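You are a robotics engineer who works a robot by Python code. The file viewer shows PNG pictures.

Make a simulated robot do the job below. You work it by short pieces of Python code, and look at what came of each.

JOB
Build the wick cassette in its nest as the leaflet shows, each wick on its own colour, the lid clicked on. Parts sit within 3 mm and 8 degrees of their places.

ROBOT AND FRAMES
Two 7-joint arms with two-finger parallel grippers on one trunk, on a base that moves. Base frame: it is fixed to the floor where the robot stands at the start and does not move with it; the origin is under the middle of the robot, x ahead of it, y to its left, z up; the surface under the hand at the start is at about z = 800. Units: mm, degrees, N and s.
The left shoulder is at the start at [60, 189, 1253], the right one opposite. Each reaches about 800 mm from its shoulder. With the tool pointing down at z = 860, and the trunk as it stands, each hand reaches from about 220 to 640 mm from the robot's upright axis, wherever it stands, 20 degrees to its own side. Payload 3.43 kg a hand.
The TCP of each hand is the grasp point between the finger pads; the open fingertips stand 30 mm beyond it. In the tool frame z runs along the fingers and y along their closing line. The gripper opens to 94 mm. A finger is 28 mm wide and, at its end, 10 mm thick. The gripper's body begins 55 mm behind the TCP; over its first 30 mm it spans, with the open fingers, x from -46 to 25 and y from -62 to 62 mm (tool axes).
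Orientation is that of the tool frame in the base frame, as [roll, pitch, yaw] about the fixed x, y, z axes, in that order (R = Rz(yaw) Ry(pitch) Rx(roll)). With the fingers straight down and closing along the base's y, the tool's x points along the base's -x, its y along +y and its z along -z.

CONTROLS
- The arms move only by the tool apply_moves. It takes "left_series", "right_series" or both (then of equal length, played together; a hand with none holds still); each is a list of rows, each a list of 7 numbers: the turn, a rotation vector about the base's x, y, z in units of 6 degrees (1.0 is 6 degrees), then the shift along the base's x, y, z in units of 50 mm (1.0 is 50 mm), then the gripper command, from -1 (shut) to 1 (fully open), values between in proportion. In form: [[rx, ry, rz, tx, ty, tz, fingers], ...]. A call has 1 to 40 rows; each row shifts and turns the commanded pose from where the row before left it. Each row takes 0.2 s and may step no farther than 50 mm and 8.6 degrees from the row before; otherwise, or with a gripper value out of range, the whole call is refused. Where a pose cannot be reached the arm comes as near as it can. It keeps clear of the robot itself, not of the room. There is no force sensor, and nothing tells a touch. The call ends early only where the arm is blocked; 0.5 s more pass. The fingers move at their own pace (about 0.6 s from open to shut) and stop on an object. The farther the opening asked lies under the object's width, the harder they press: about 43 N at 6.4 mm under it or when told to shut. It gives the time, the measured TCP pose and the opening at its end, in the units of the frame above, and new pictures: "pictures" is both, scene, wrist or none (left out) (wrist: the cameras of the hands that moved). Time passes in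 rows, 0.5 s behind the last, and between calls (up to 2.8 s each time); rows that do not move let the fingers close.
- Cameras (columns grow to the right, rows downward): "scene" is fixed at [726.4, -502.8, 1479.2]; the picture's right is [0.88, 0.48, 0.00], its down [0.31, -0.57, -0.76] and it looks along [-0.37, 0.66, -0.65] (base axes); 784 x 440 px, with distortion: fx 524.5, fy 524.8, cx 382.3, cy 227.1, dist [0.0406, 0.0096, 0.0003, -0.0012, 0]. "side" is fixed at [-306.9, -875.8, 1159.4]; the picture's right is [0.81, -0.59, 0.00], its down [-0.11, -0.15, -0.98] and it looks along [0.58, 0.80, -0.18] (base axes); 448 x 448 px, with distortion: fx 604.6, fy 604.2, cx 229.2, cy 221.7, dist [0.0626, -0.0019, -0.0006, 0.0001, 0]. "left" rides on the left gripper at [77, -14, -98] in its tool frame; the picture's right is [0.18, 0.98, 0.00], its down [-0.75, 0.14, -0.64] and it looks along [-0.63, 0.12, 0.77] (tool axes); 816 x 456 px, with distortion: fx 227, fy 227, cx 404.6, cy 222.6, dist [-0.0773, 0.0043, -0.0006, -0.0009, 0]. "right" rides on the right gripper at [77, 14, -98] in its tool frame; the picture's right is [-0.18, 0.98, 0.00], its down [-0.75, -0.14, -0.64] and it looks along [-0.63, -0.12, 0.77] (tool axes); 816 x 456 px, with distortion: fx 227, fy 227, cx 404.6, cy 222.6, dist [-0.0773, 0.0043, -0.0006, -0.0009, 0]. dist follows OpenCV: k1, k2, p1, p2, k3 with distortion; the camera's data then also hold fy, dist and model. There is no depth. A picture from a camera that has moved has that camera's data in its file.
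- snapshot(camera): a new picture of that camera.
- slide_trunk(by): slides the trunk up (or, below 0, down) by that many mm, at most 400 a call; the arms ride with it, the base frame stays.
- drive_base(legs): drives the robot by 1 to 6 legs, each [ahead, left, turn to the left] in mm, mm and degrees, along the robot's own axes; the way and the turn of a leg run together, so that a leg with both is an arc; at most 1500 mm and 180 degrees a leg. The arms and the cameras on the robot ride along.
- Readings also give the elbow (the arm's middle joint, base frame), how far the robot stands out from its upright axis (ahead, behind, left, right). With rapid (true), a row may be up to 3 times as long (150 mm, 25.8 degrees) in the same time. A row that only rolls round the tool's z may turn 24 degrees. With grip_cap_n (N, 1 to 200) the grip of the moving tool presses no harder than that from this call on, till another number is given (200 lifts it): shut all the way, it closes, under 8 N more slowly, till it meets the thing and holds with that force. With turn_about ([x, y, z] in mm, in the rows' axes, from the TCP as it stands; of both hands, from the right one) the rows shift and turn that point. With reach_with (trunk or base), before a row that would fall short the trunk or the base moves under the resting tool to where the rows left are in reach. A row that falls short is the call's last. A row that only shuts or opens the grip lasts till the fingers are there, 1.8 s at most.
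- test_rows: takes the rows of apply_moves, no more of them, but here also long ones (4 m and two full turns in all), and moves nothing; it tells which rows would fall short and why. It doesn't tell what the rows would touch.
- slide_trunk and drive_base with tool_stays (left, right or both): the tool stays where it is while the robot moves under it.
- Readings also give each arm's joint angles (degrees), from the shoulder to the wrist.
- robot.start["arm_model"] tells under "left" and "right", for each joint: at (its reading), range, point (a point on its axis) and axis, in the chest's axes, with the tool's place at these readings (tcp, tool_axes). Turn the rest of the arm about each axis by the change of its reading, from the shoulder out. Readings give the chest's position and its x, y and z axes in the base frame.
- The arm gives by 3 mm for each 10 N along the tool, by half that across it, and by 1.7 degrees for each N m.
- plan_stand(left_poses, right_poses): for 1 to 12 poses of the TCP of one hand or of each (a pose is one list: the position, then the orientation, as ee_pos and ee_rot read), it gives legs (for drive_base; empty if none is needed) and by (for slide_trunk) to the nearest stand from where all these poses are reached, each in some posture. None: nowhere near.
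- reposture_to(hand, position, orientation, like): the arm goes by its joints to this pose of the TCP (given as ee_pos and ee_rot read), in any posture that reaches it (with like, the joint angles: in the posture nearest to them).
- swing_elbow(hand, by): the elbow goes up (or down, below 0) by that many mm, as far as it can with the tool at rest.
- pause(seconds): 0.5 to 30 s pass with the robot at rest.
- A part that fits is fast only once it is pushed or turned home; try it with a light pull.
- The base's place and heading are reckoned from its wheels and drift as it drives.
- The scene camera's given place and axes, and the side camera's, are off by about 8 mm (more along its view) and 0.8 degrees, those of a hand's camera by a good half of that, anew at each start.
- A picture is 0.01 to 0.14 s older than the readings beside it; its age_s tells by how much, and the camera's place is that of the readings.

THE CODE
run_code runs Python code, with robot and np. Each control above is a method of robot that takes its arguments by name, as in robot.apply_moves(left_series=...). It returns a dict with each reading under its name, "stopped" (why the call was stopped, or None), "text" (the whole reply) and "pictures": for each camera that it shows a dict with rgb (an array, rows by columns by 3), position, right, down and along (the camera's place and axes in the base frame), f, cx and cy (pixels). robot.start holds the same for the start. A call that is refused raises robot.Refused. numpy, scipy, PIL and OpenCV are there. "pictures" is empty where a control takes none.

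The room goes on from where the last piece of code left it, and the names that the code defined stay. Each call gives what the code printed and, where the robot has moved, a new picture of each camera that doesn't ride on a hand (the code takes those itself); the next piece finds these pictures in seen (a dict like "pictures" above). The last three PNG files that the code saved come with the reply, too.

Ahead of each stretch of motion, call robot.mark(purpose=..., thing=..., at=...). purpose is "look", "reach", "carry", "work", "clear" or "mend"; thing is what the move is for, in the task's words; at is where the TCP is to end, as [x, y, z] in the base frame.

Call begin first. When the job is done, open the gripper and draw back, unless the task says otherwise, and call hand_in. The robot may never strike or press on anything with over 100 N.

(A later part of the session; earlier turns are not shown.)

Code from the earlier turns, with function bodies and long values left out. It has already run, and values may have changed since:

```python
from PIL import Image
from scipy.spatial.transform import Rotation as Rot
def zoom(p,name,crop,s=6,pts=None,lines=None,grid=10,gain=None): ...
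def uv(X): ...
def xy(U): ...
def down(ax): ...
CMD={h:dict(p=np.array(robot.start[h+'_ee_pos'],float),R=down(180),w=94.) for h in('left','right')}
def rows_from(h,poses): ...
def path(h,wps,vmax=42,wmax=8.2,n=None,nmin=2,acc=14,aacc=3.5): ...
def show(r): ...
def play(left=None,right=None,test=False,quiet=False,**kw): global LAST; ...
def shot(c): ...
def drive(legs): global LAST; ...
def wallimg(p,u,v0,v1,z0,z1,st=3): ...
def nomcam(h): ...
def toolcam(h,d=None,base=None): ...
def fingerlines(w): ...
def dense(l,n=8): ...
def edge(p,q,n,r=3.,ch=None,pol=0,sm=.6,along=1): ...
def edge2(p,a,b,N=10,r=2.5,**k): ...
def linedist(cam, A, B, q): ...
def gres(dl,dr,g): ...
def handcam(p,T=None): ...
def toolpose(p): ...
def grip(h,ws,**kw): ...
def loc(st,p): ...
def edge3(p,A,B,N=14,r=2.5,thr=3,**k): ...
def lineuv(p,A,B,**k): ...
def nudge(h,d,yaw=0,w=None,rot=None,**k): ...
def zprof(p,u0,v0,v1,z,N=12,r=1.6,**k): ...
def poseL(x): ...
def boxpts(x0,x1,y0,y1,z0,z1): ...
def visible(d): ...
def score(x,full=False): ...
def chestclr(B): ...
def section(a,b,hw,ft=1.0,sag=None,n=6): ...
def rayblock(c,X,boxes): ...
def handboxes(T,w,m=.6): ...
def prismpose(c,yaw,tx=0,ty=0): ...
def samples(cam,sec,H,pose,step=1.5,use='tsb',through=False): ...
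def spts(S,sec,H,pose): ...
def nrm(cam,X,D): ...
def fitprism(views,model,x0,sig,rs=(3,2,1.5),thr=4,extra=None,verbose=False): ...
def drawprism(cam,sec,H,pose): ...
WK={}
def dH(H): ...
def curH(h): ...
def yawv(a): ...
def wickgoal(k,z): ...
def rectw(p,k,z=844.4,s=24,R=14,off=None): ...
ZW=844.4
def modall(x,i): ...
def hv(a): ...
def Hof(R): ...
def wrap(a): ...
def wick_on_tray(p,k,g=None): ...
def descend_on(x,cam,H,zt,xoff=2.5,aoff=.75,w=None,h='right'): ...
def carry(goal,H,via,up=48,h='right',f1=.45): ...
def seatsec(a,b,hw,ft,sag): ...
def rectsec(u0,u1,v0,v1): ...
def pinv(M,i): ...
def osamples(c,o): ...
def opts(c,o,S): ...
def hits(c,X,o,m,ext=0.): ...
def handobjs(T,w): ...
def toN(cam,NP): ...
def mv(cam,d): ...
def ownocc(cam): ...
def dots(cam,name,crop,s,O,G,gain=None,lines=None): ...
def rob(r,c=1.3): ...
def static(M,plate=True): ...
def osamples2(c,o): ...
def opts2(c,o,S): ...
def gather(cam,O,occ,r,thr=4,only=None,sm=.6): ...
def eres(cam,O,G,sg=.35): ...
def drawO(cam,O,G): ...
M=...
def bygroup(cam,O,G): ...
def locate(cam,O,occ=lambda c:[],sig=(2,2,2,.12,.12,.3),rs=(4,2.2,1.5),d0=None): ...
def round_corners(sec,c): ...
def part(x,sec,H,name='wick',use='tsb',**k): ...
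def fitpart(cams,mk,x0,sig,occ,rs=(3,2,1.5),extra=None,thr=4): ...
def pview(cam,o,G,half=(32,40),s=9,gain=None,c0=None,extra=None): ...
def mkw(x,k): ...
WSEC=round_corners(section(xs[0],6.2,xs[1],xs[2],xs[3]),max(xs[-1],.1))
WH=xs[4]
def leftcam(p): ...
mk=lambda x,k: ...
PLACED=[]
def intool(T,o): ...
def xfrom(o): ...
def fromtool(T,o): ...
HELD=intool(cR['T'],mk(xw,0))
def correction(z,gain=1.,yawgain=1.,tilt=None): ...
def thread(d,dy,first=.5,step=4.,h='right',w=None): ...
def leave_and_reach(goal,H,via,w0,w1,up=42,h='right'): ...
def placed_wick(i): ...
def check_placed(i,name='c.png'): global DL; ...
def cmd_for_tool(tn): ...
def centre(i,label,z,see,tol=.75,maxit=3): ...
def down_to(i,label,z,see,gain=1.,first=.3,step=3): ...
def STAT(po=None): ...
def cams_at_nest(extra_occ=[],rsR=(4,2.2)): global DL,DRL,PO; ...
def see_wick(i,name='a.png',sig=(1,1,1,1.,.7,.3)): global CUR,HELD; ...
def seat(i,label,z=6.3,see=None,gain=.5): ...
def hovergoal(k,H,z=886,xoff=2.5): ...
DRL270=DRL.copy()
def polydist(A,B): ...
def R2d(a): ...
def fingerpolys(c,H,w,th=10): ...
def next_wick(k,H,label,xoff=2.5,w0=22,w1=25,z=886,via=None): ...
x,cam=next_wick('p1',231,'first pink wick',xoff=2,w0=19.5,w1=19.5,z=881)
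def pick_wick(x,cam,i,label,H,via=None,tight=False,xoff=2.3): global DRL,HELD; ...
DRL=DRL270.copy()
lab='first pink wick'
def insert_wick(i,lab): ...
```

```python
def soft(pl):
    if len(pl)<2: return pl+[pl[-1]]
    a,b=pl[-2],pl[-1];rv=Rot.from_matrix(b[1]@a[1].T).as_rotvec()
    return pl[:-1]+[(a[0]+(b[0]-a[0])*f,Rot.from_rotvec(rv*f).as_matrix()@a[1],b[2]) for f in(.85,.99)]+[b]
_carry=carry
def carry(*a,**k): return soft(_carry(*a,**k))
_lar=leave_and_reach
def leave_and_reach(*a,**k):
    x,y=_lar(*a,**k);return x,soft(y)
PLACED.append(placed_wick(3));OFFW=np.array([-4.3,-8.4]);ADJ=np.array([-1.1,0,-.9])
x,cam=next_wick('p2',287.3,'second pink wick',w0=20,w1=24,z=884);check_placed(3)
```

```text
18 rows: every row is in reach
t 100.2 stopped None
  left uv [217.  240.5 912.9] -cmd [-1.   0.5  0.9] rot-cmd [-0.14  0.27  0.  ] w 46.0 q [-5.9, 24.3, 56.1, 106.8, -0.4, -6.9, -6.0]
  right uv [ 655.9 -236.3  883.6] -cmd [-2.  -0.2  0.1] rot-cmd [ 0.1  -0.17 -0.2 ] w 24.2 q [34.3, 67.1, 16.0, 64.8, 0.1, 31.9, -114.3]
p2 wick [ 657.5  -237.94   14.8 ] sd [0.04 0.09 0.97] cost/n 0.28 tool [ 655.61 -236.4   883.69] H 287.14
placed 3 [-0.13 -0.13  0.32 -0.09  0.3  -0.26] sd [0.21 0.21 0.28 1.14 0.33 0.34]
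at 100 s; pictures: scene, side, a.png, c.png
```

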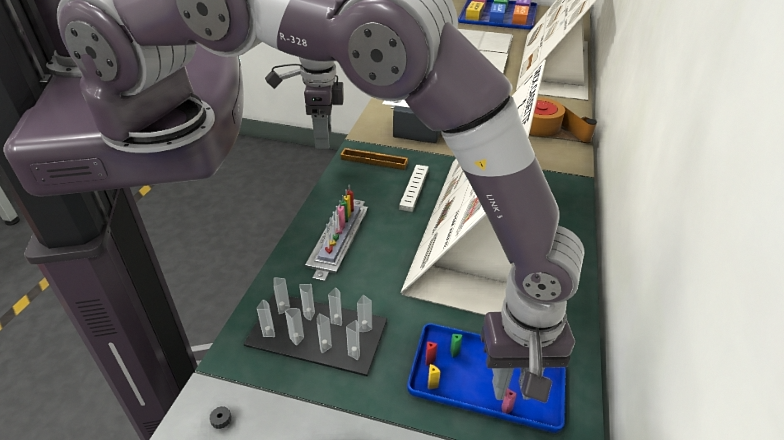

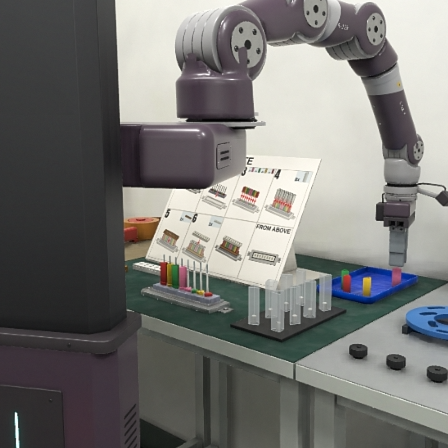

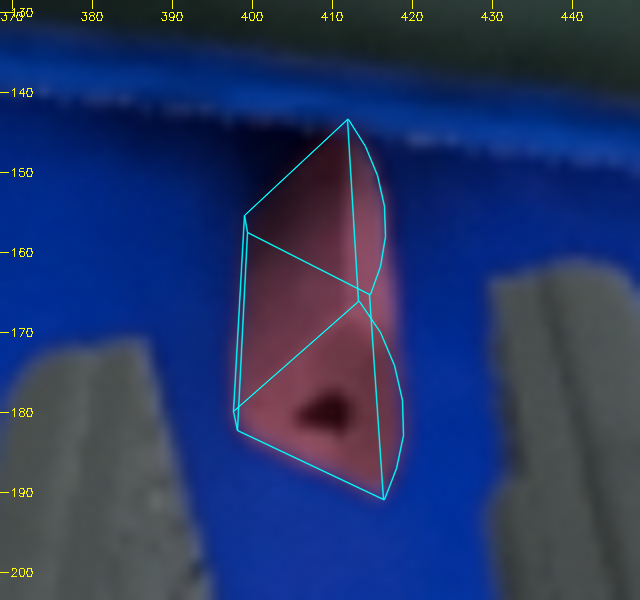

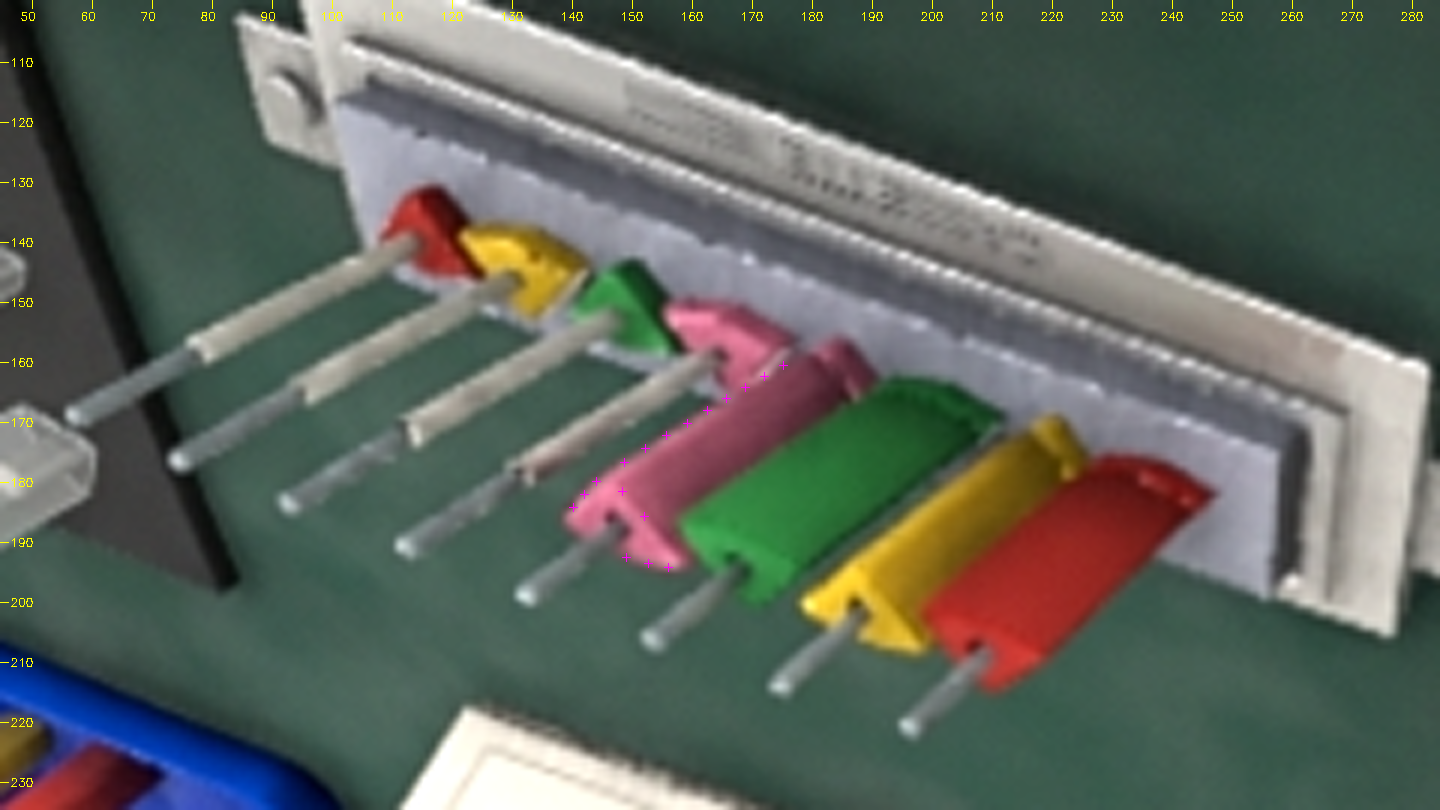

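```python
lab='second pink wick';x[2]=15.3
if pick_wick(x,cam,4,lab,x[2]+270): xw=see_wick(4,sig=(1.5,1.5,1.5,1.3,.7,.3))
```

```text
delta [  3.22  -3.57 -25.29] yaw -1.84
width 13.2
18 rows: every row is in reach
t 107.1 stopped None
  left uv [215.2 240.9 913.8] -cmd [-2.8  0.9  1.8] rot-cmd [-0.23  0.22  0.  ] w 46.0 q [-5.9, 24.3, 56.0, 106.7, -0.5, -6.8, -5.9]
  right uv [319.7  30.9 937. ] -cmd [-0.8 -1.1 -0.9] rot-cmd [-0.17 -0.14  0.05] w 13.2 q [-28.6, 20.7, 53.2, 106.5, 16.7, -0.5, -50.5]
 R [-0.98  2.99  0.63 -0.01  0.02 -0.11] {'base': 0.5, 'plate': 0.11, 'seat': 0.26, 'shank': 0.22, 'pin': 0.46}
 L [-0.12  3.36  2.33 -0.09  0.02 -0.24] {'base': 0.48, 'plate': 0.1, 'seat': 0.14, 'pin': 0.17, 'shank': 0.07} PO [ 0.02 -0.1  -0.02]
 wick off u,v [-0.15 -0.25] z 64.21 yaw 0.71 tilt [-0.52 -0.48] 
  in tool [-3.35  0.85 54.07] tool [  0.83 -12.03 118.29] tool-cmd [-2.63  2.2  -0.1 ]
at 107 s; pictures: scene, side, a.png
```

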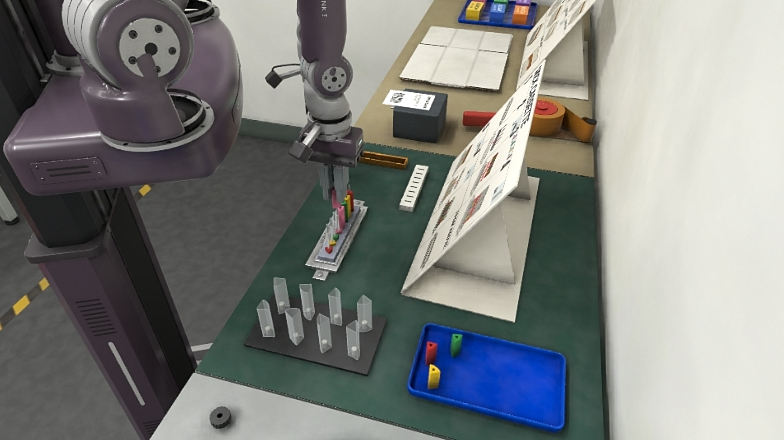

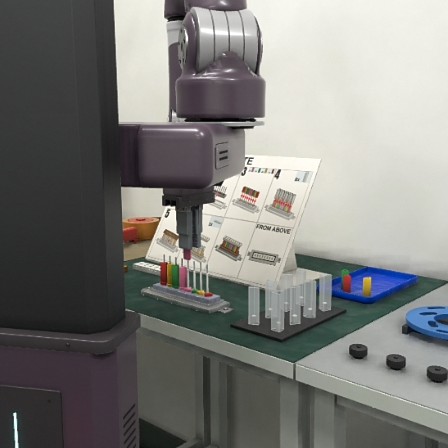

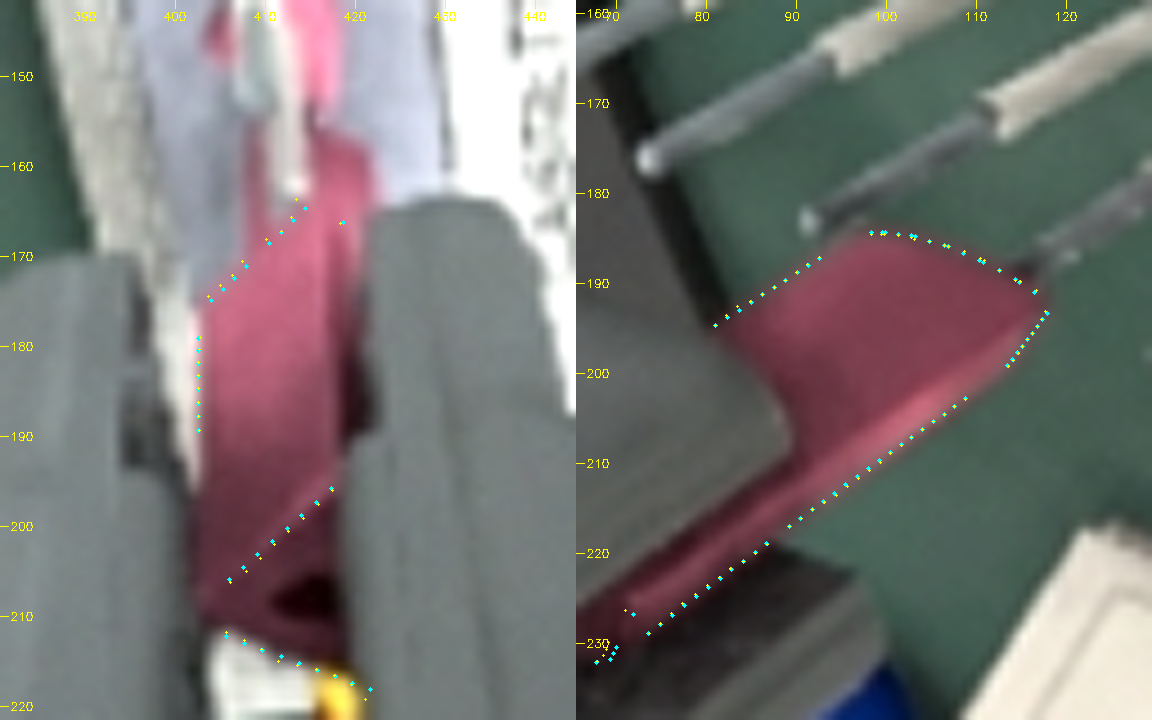

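```python
ok=insert_wick(4,lab);print(ok)
if ok:
    import shutil;shutil.copy('a.png','b.png');PLACED.append(placed_wick(4));OFFW=np.array([-3.4,-7.8])
    x,cam=next_wick('g1',242.5,'second green wick',w0=20,w1=24,z=884,via=[(430,-105,945),(535,-158,922)]);check_placed(4)
```

```text
down [  0.11   0.18 -15.21]
 R [-0.35  3.3   0.4  -0.02  0.02 -0.05] {'base': 0.4, 'plate': 0.12, 'seat': 0.23, 'shank': 0.19, 'pin': 0.16}
 L [-0.05  3.39  2.31 -0.06  0.01 -0.23] {'base': 0.46, 'plate': 0.09, 'seat': 0.14, 'pin': 0.14, 'shank': 0.09} PO [ 0.   -0.09 -0.03]
 wick off u,v [ 0.44 -0.31] z 49.69 yaw 0.39 tilt [-0.46 -0.58] 
  in tool [-3.29  0.79 54.1 ] tool [  1.34 -12.   103.8 ] tool-cmd [-2.22  2.05  0.62]
  z err 0.69 slip [ 0.06 -0.05  0.03]
seat [ -0.22   0.16 -43.09]
 R [-0.68  3.37  0.78 -0.03  0.01 -0.12] {'base': 0.43, 'plate': 0.13, 'seat': 0.16, 'shank': 0.15, 'pin': 0.67}
 L [-0.5   3.4   2.58 -0.09  0.03 -0.31] {'base': 0.59, 'plate': 0.08, 'seat': 0.15, 'pin': 0.15, 'shank': 0.25} PO [-0.08 -0.1  -0.08]
 wick off u,v [-0.26 -0.84] z 7.05 yaw -0.53 tilt [-0.64 -0.23] 
  in tool [-2.72  0.79 53.79] tool [  0.64 -11.97  60.84] tool-cmd [-2.7   1.93  0.76]
True
15 rows: every row is in reach
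t 115.6 stopped None
  left uv [215.5 240.7 913.4] -cmd [-2.5  0.7  1.4] rot-cmd [-0.19  0.35 -0.1 ] w 46.0 q [-5.9, 24.0, 57.6, 105.4, -0.4, -6.7, -5.9]
  right uv [ 567.9 -164.1  883.8] -cmd [-2.1 -0.9  0.3] rot-cmd [0.32 0.02 0.3 ] w 25.2 q [25.5, 46.0, 42.9, 73.0, 0.7, 17.9, -61.7]
g1 wick [ 570.93 -163.93  153.01] sd [0.05 0.06 0.82] cost/n 0.18 tool [ 567.94 -163.57  883.84] H 242.75
placed 4 [-0.03 -0.05  0.27  1.14  0.15 -0.1 ] sd [0.21 0.21 0.27 1.48 0.33 0.33]
at 116 s; pictures: scene, side, b.png, a.png, c.png
```

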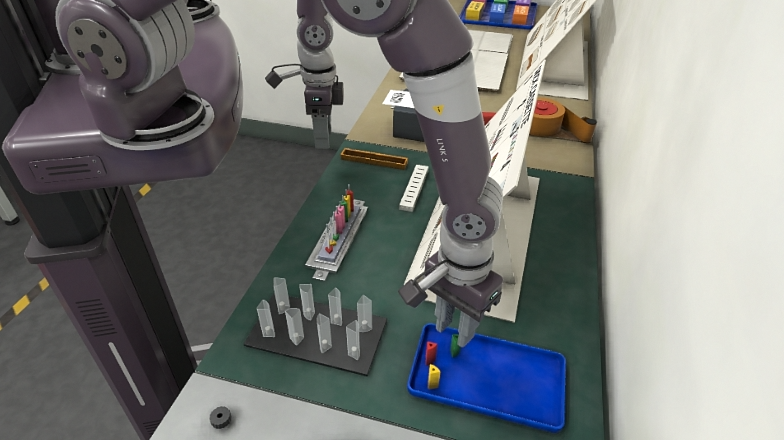

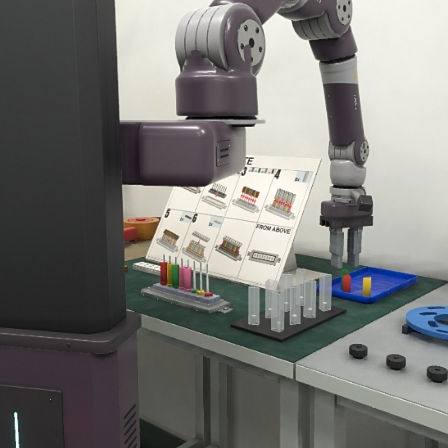

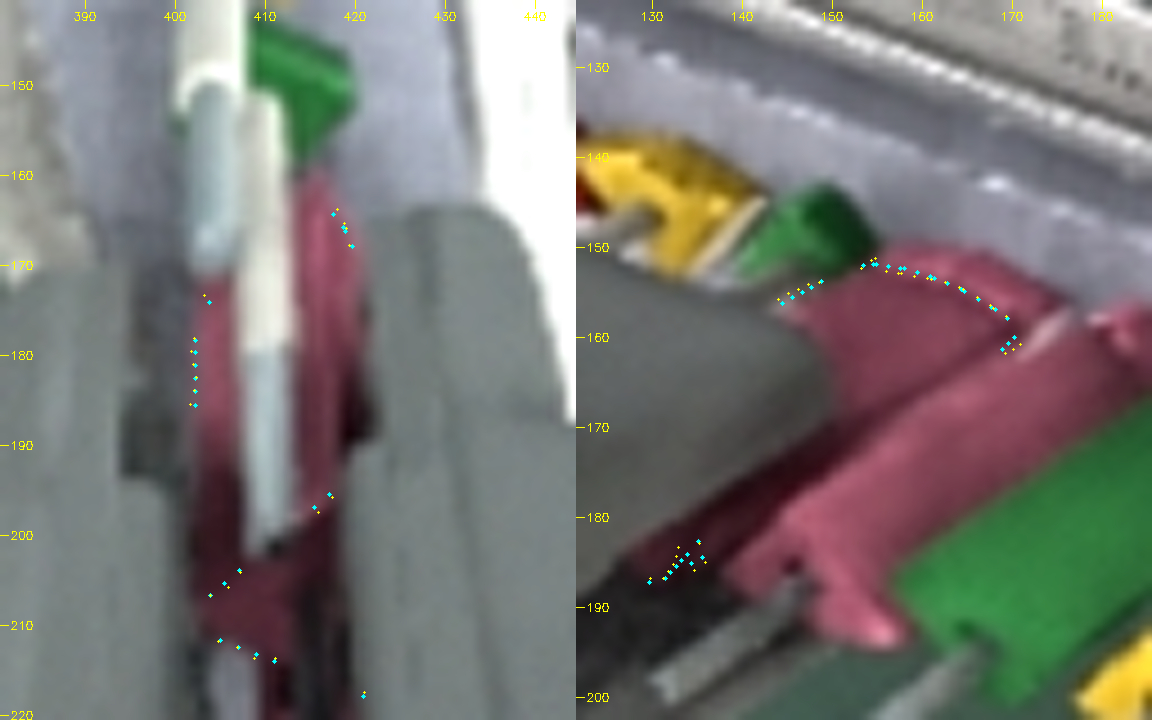

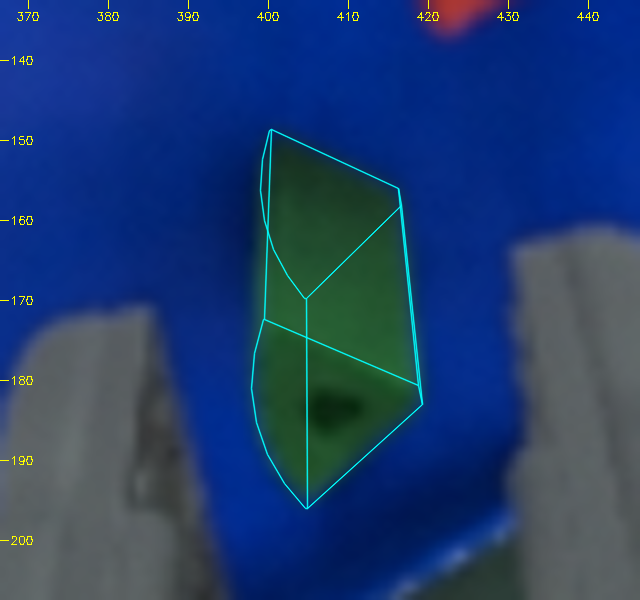

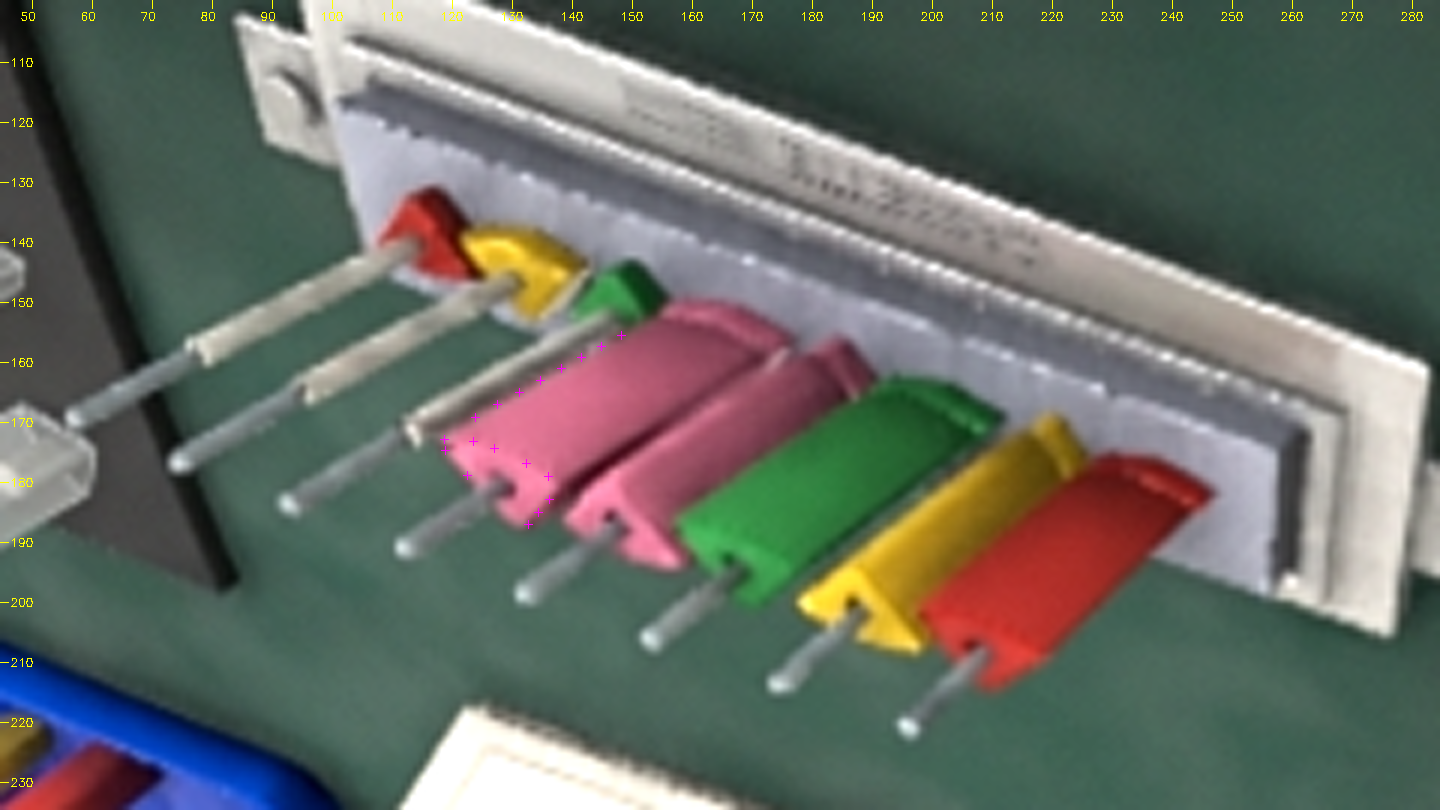

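```python
lab='second green wick';ADJ=np.array([-1.1,-.2,-1.2])
if pick_wick(x,cam,5,lab,x[2]+90,via=[(553,-162,925),(435,-105,958)]): xw=see_wick(5,sig=(1.5,1.5,1.5,1.3,.7,.3))
```

```text
delta [  1.28  -2.07 -25.44] yaw 0.26
width 13.4
15 rows: every row is in reach
t 122.2 stopped None
  left uv [215.5 241.3 914. ] -cmd [-2.5  1.3  2. ] rot-cmd [-0.23  0.22  0.  ] w 46.0 q [-5.9, 24.1, 57.5, 105.3, -0.5, -6.6, -5.9]
  right uv [316.3  14.3 937.2] -cmd [-2.4 -0.9 -1. ] rot-cmd [-0.04  0.2  -0.05] w 13.4 q [-26.3, 13.1, 64.1, 102.1, 10.8, 0.8, -46.7]
 R [-0.39  2.31  0.35 -0.03  0.02 -0.19] {'base': 0.39, 'plate': 0.11, 'seat': 0.22, 'shank': 0.16, 'pin': 0.25}
 L [-0.26  3.48  2.42 -0.07 -0.   -0.36] {'base': 0.6, 'plate': 0.09, 'seat': 0.13, 'pin': 0.14, 'shank': 0.1} PO [-0.15 -0.02 -0.1 ]
 wick off u,v [-0.13 -0.93] z 64.95 yaw 0.27 tilt [-0.16  0.17] 
  in tool [-2.89 -0.91 53.68] tool [ -1.04 -29.44 118.63] tool-cmd [-2.76  1.65 -0.06]
at 122 s; pictures: scene, side, a.png
```

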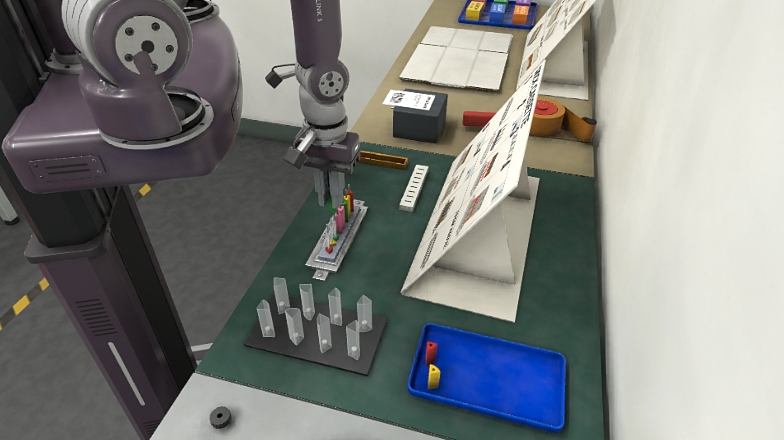

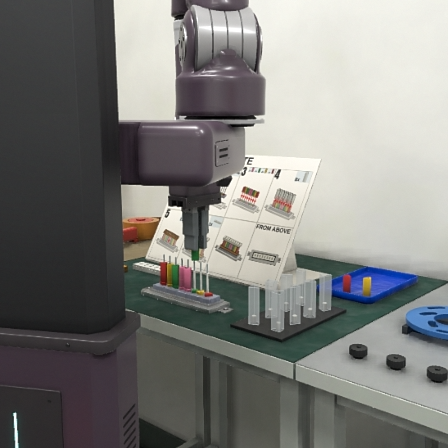

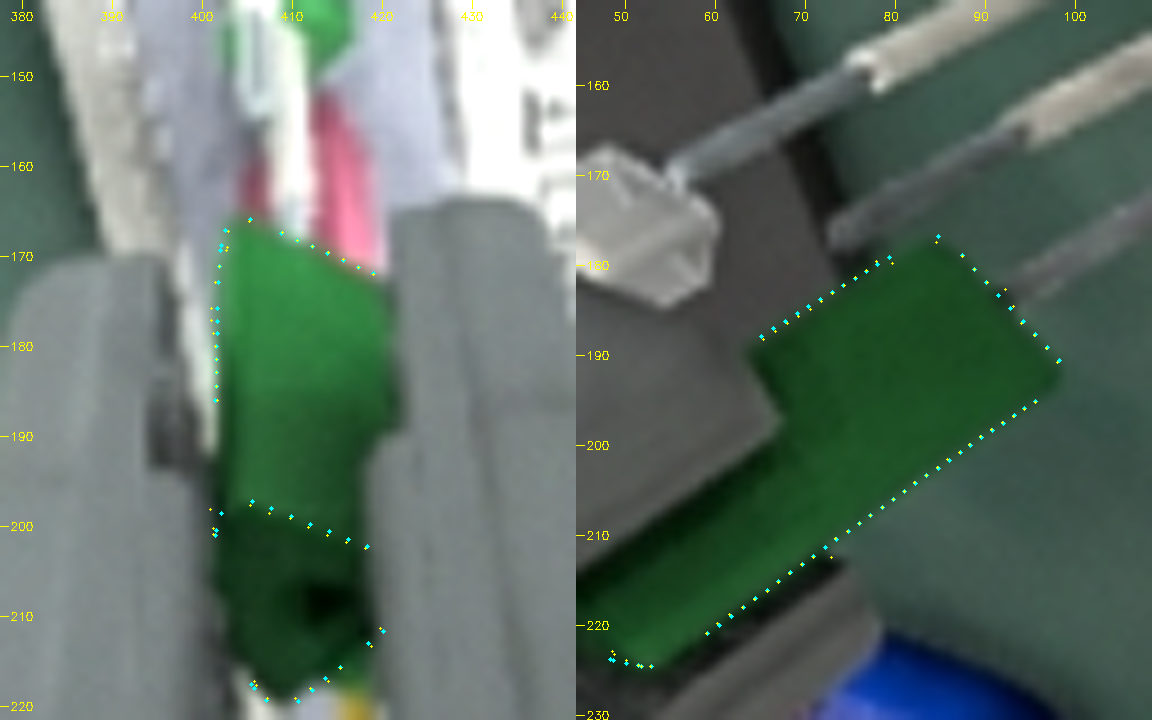

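```python
def insert_wick(i,lab):
    if not centre(i,lab,M[3]+2.5,see_wick,tol=1.25): print('not centred');return False
    if not down_to(i,lab,49,see_wick,gain=.85,first=.5,step=3.2): return False
    d,dy=correction(6.6,yawgain=0,gain=.5);print('seat',d);c=CMD['right']
    pr=[(c['p']+xy([d[0],d[1],d[2]*f]),c['R'],0) for f in(.06,.15,.28,.47,.68,.86,.96,1)]
    robot.mark(purpose='carry',thing=lab,at=pr[-1][0].tolist());play(right=pr,quiet=True);x=see_wick(i);return x[2]<8
ok=insert_wick(5,lab);print(ok)
if ok:
    shutil.copy('a.png','b.png');PLACED.append(placed_wick(5));OFFW=np.array([-3.8,-7.6])
    x,cam=next_wick('y1',153,'second yellow wick',w0=20,w1=23.5,z=884,via=[(420,-110,945),(520,-208,922)]);check_placed(5)
```

```text
down [  0.11   0.79 -15.95]
 R [ 0.32  3.9   0.33 -0.   -0.01 -0.23] {'base': 0.3, 'plate': 0.1, 'seat': 0.16, 'shank': 0.15, 'pin': 0.24}
 L [-0.3   3.54  2.58 -0.07  0.02 -0.34] {'base': 0.63, 'plate': 0.09, 'seat': 0.14, 'pin': 0.15, 'shank': 0.11} PO [-0.18 -0.01 -0.1 ]
 wick off u,v [ 0.81 -0.13] z 49.27 yaw -0.18 tilt [0.08 0.26] 
  in tool [-2.77 -1.   53.45] tool [ -0.18 -28.46 102.73] tool-cmd [-2.01  1.84 -0.01]
  z err 0.27 slip [ 0.12 -0.09 -0.22]
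seat [ -0.4    0.07 -42.67]
 R [-0.2   2.92 -0.38  0.02  0.01 -0.16] {'base': 0.33, 'plate': 0.11, 'seat': 0.17, 'pin': 0.69, 'shank': 0.35}
 L [ 0.24  3.39  2.29 -0.08  0.02 -0.19] {'base': 0.68, 'plate': 0.09, 'seat': 0.15, 'pin': 0.13} PO [ 0.2  -0.08 -0.01]
 wick off u,v [ 0.43 -0.11] z 7.07 yaw -0.22 tilt [0.28 0.2 ] 
  in tool [-3.01 -1.02 53.07] tool [ -0.58 -28.77  60.14] tool-cmd [-2.02  1.47  0.07]
True
22 rows: every row is in reach
t 131.8 stopped None
  left uv [216.4 239.7 912.8] -cmd [-1.6 -0.3  0.8] rot-cmd [-0.32  0.4   0.1 ] w 46.0 q [-5.9, 24.0, 57.6, 105.4, -0.4, -6.7, -5.9]
  right uv [ 545.6 -227.2  883.7] -cmd [-1.5 -2.   0.2] rot-cmd [ 0.1  -0.02  0.2 ] w 23.3 q [35.0, 69.4, -6.3, 110.4, 1.2, 6.4, 17.8]
y1 wick [ 548.27 -225.23  242.54] sd [0.07 0.05 0.87] cost/n 0.27 tool [ 545.82 -226.27  883.36] H 153.23
placed 5 [ 0.23  0.19  0.04 -3.18  0.07  0.  ] sd [0.2  0.21 0.28 1.53 0.35 0.33]
at 132 s; pictures: scene, side, b.png, a.png, c.png
```

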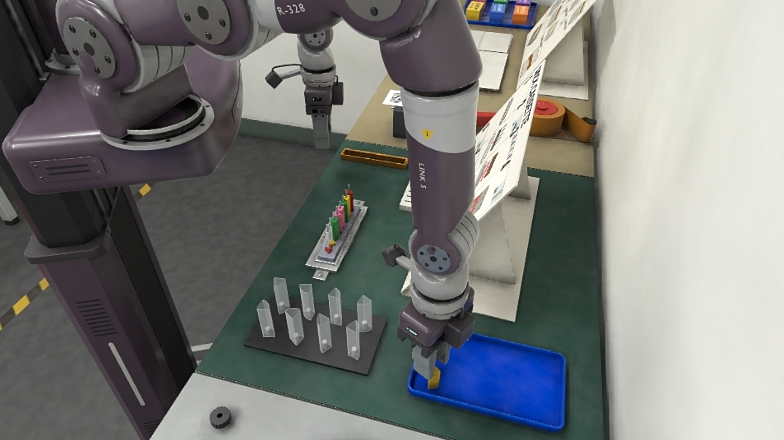

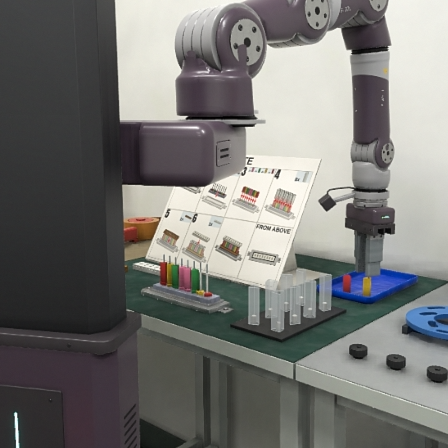

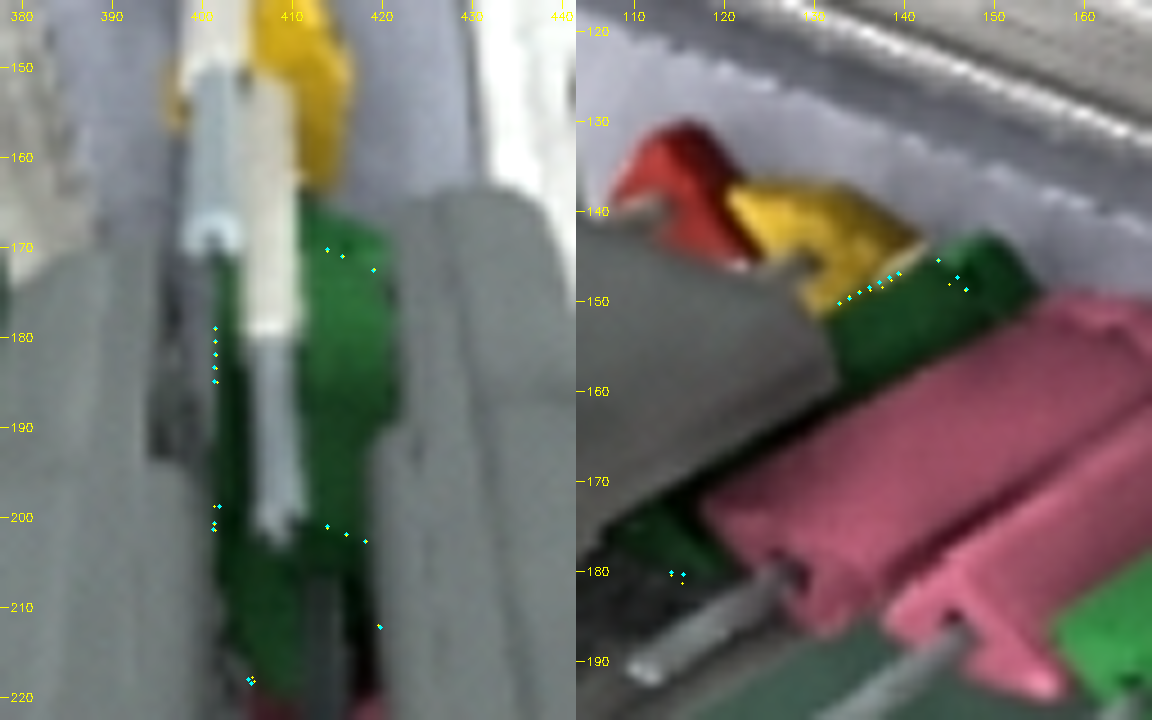

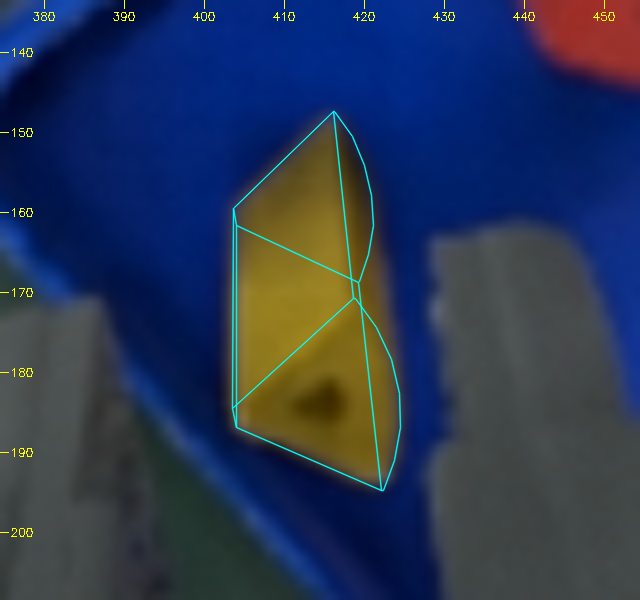

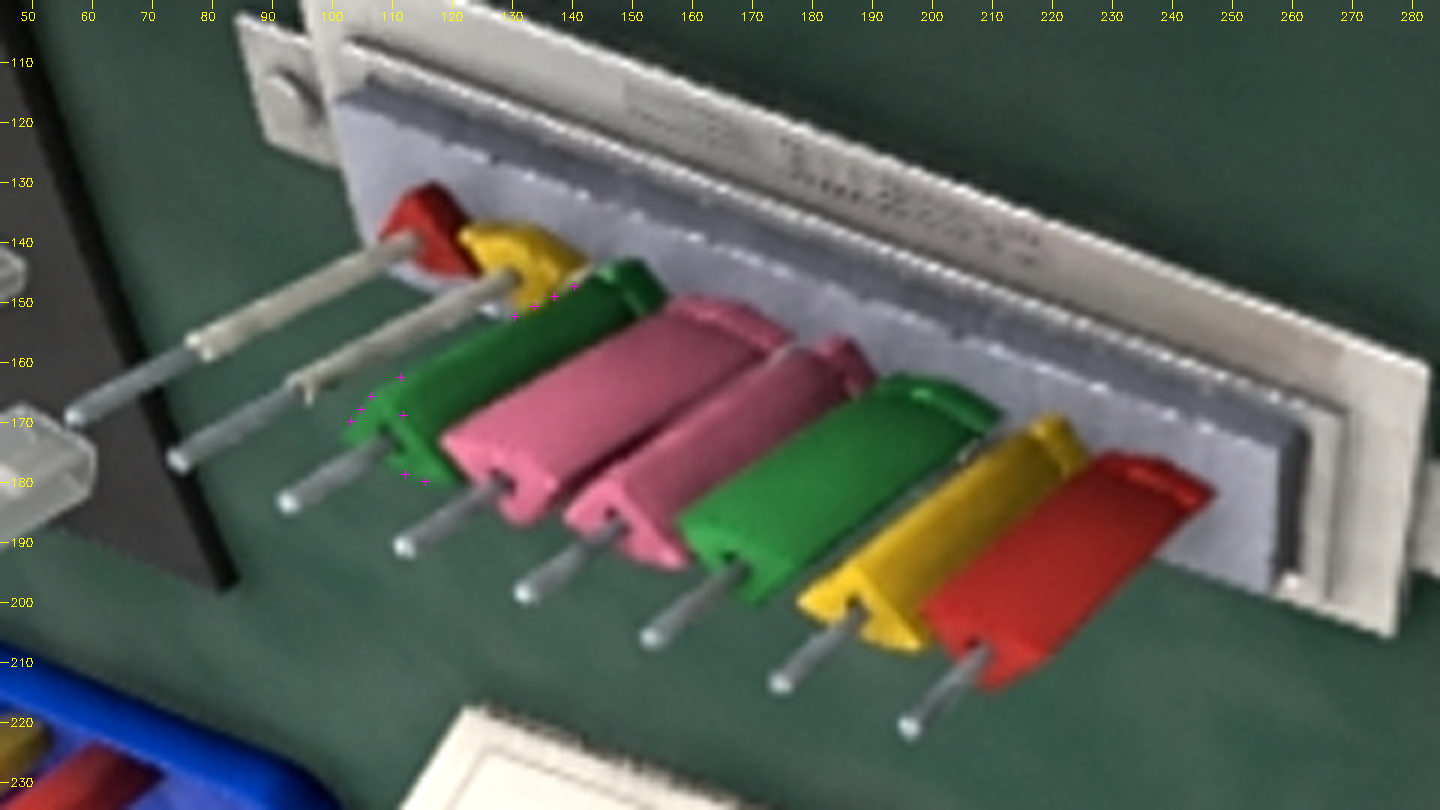

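```python
lab='second yellow wick'
ok=pick_wick(x,cam,6,lab,x[2]-90,via=[(530,-222,925),(430,-115,958)])
print(ok)
if ok: xw=see_wick(6,sig=(1.5,1.5,1.5,1.3,.7,.3))
```

```text
delta [  0.06   1.44 -24.96] yaw -0.69
width 13.5
21 rows: every row is in reach
t 139.1 stopped None
  left uv [215.7 241.5 912.5] -cmd [-2.3  1.5  0.5] rot-cmd [-0.23  0.22  0.  ] w 46.0 q [-5.9, 24.0, 57.6, 105.4, -0.4, -6.7, -5.9]
  right uv [317.7  -2.7 936.8] -cmd [-2.5 -0.8 -1.4] rot-cmd [ 0.06  0.22 -0.05] w 13.5 q [-23.6, 49.4, 10.2, 138.4, -0.6, -18.1, -38.1]
True
 R [ 0.28  3.57  0.18 -0.02  0.02 -0.14] {'base': 0.58, 'plate': 0.13, 'seat': 0.15, 'shank': 0.1}
 L [ 0.09  3.46  2.48 -0.08  0.01 -0.26] {'base': 0.55, 'plate': 0.1, 'seat': 0.15, 'pin': 0.11, 'shank': 0.07} PO [ 0.3  -0.04 -0.01]
 wick off u,v [-0.01  1.81] z 63.76 yaw 0.64 tilt [ 0.56 -0.19] 
  in tool [-4.15  0.74 54.25] tool [  1.12 -45.08 118.  ] tool-cmd [-2.07  3.07 -0.7 ]
at 139 s; pictures: scene, side, a.png
```

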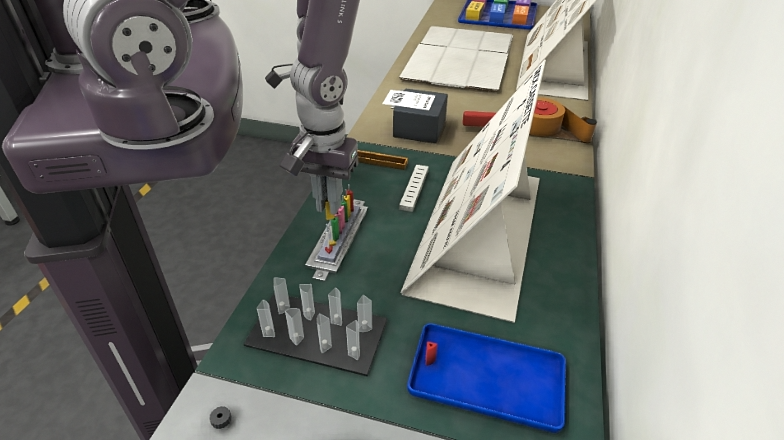

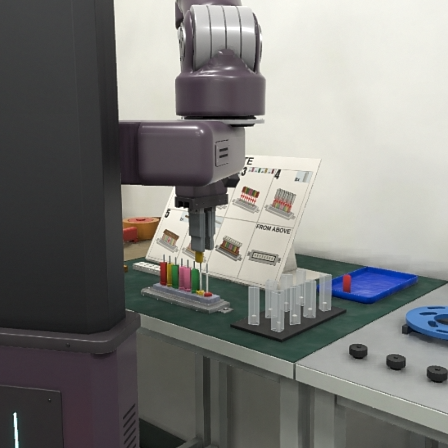

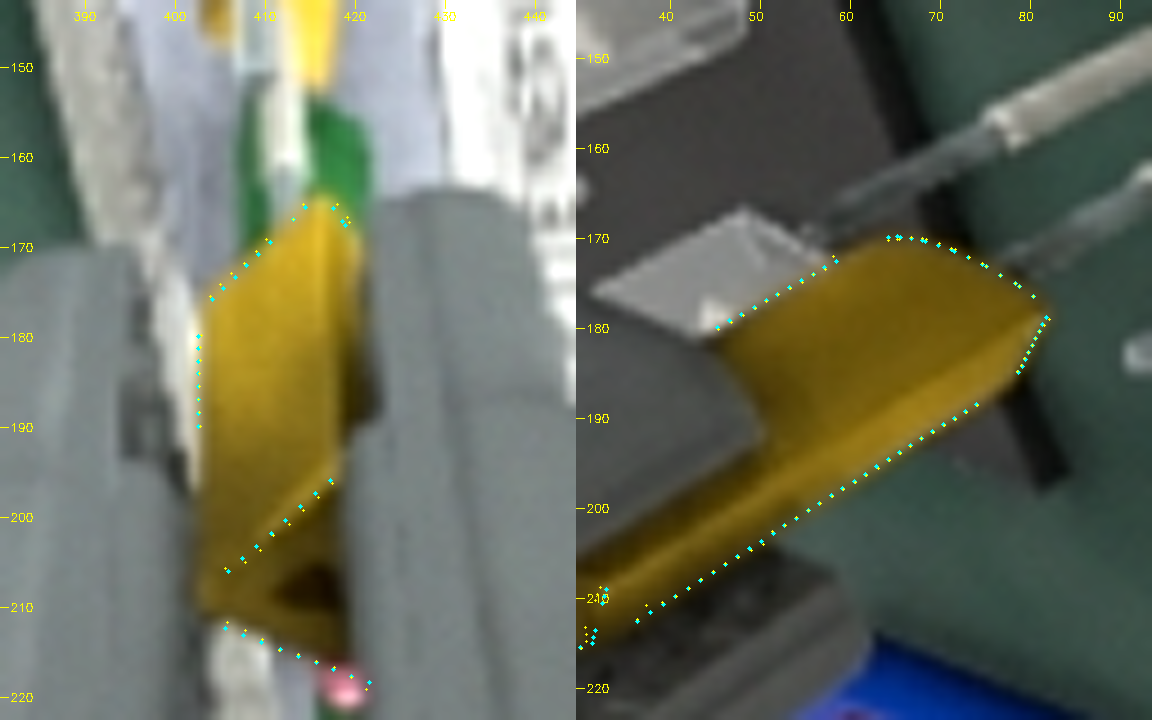

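```python
ok=insert_wick(6,lab);print(ok)
```

```text
correct [-0.   -1.81  0.14] -0.0
 R [ 0.54  3.15  0.62 -0.02  0.01 -0.15] {'base': 0.61, 'plate': 0.12, 'seat': 0.15, 'shank': 0.08}
 L [ 0.17  3.27  2.38 -0.08  0.01 -0.24] {'base': 0.58, 'plate': 0.1, 'seat': 0.12, 'pin': 0.13, 'shank': 0.06} PO [ 0.31 -0.03 -0.01]
 wick off u,v [ 0.34 -0.77] z 63.94 yaw 0.51 tilt [ 0.19 -0.19] 
  in tool [-4.    0.77 54.46] tool [  1.52 -47.53 118.39] tool-cmd [-1.67  2.43 -0.44]
down [ -0.29   0.65 -14.94]
 R [-0.76  3.4   0.33 -0.02  0.02 -0.14] {'base': 0.56, 'plate': 0.12, 'seat': 0.19, 'shank': 0.16}
 L [ 0.34  3.22  2.25 -0.08  0.01 -0.22] {'base': 0.56, 'plate': 0.09, 'seat': 0.14, 'pin': 0.13, 'shank': 0.12} PO [ 0.38 -0.08 -0.  ]
 wick off u,v [0.07 0.1 ] z 48.39 yaw 0.11 tilt [ 0.03 -0.17] 
  in tool [-3.98  0.71 54.36] tool [  1.14 -46.6  102.74] tool-cmd [-1.76  2.7  -1.15]
  z err -0.61 slip [ 0.02 -0.06 -0.1 ]
seat [ -0.04  -0.05 -41.79]
 R [ 0.38  2.67 -0.1  -0.01 -0.01 -0.18] {'base': 0.38, 'plate': 0.1, 'seat': 0.25, 'shank': 0.1}
 L [-0.16  3.22  2.31 -0.08  0.01 -0.23] {'base': 0.65, 'plate': 0.13, 'seat': 0.18, 'pin': 0.18} PO [ 0.06 -0.03 -0.06]
 wick off u,v [-0.63 -0.05] z 6.71 yaw -0.49 tilt [-0.15  0.17] 
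  in tool [-4.23  0.99 55.13] tool [  0.7  -47.07  61.82] tool-cmd [-2.17  2.28 -0.28]
True
at 143 s; pictures: scene, side, a.png
```

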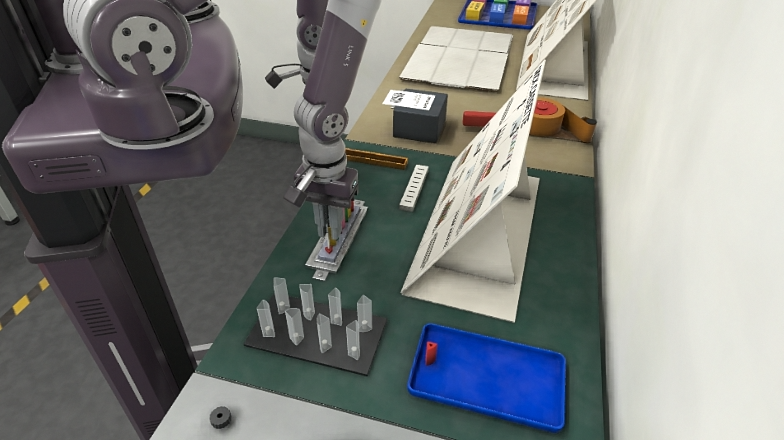

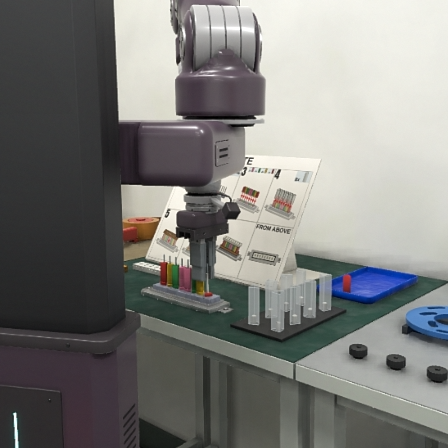

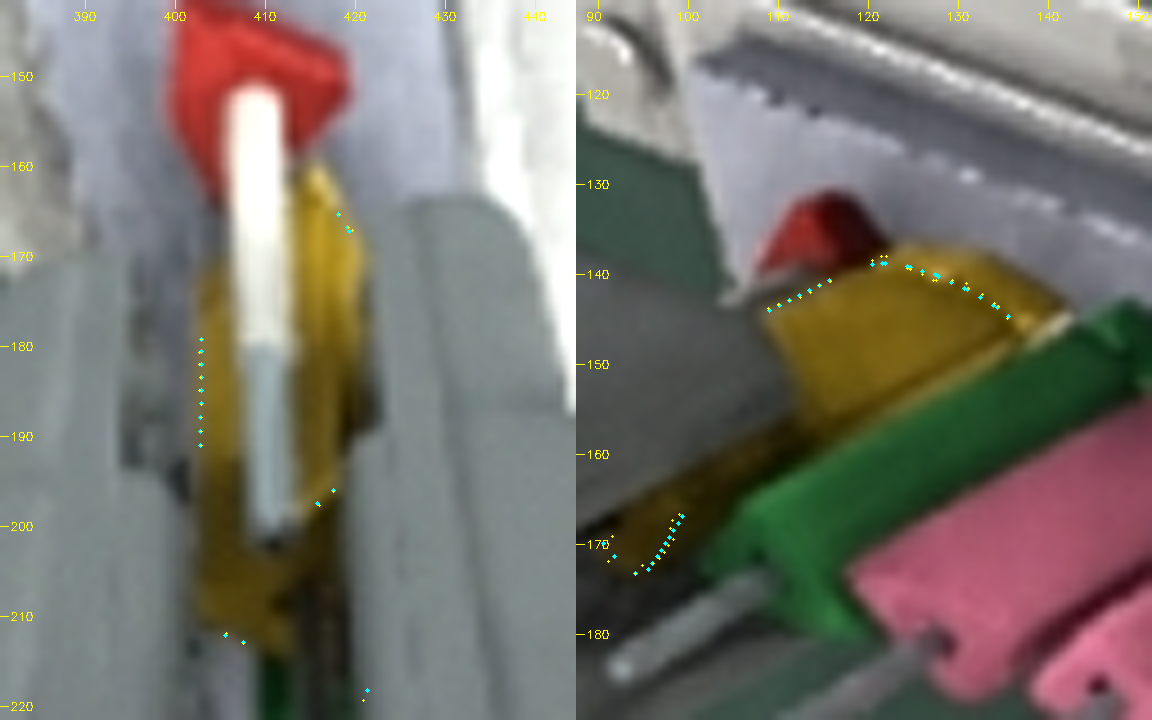

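```python
PLACED.append(placed_wick(6))
r=next_wick('r1',230,'second red wick',w0=20,w1=24,z=884,via=[(420,-110,945),(505,-180,922)])
if r: x,cam=r;check_placed(6)
```

```text
14 rows: every row is in reach
t 147.1 stopped None
  left uv [216.4 240.2 913.2] -cmd [-1.6  0.2  1.2] rot-cmd [-0.27  0.31 -0.1 ] w 46.0 q [-5.9, 24.0, 57.6, 105.4, -0.4, -6.7, -5.9]
  right uv [ 533.6 -189.3  883.4] -cmd [-1.7 -1.6 -0.1] rot-cmd [ 0.04 -0.13  0.2 ] w 23.3 q [29.0, 61.9, 7.3, 106.4, -0.7, 4.3, -51.3]
r1 wick [ 536.07 -189.28  143.06] sd [0.06 0.06 0.73] cost/n 0.23 tool [ 533.18 -188.49  882.79] H 230.17
placed 6 [-0.19 -0.16  0.38  0.08  0.17 -0.18] sd [0.2  0.22 0.25 1.39 0.34 0.31]
at 147 s; pictures: scene, side, a.png, c.png
```

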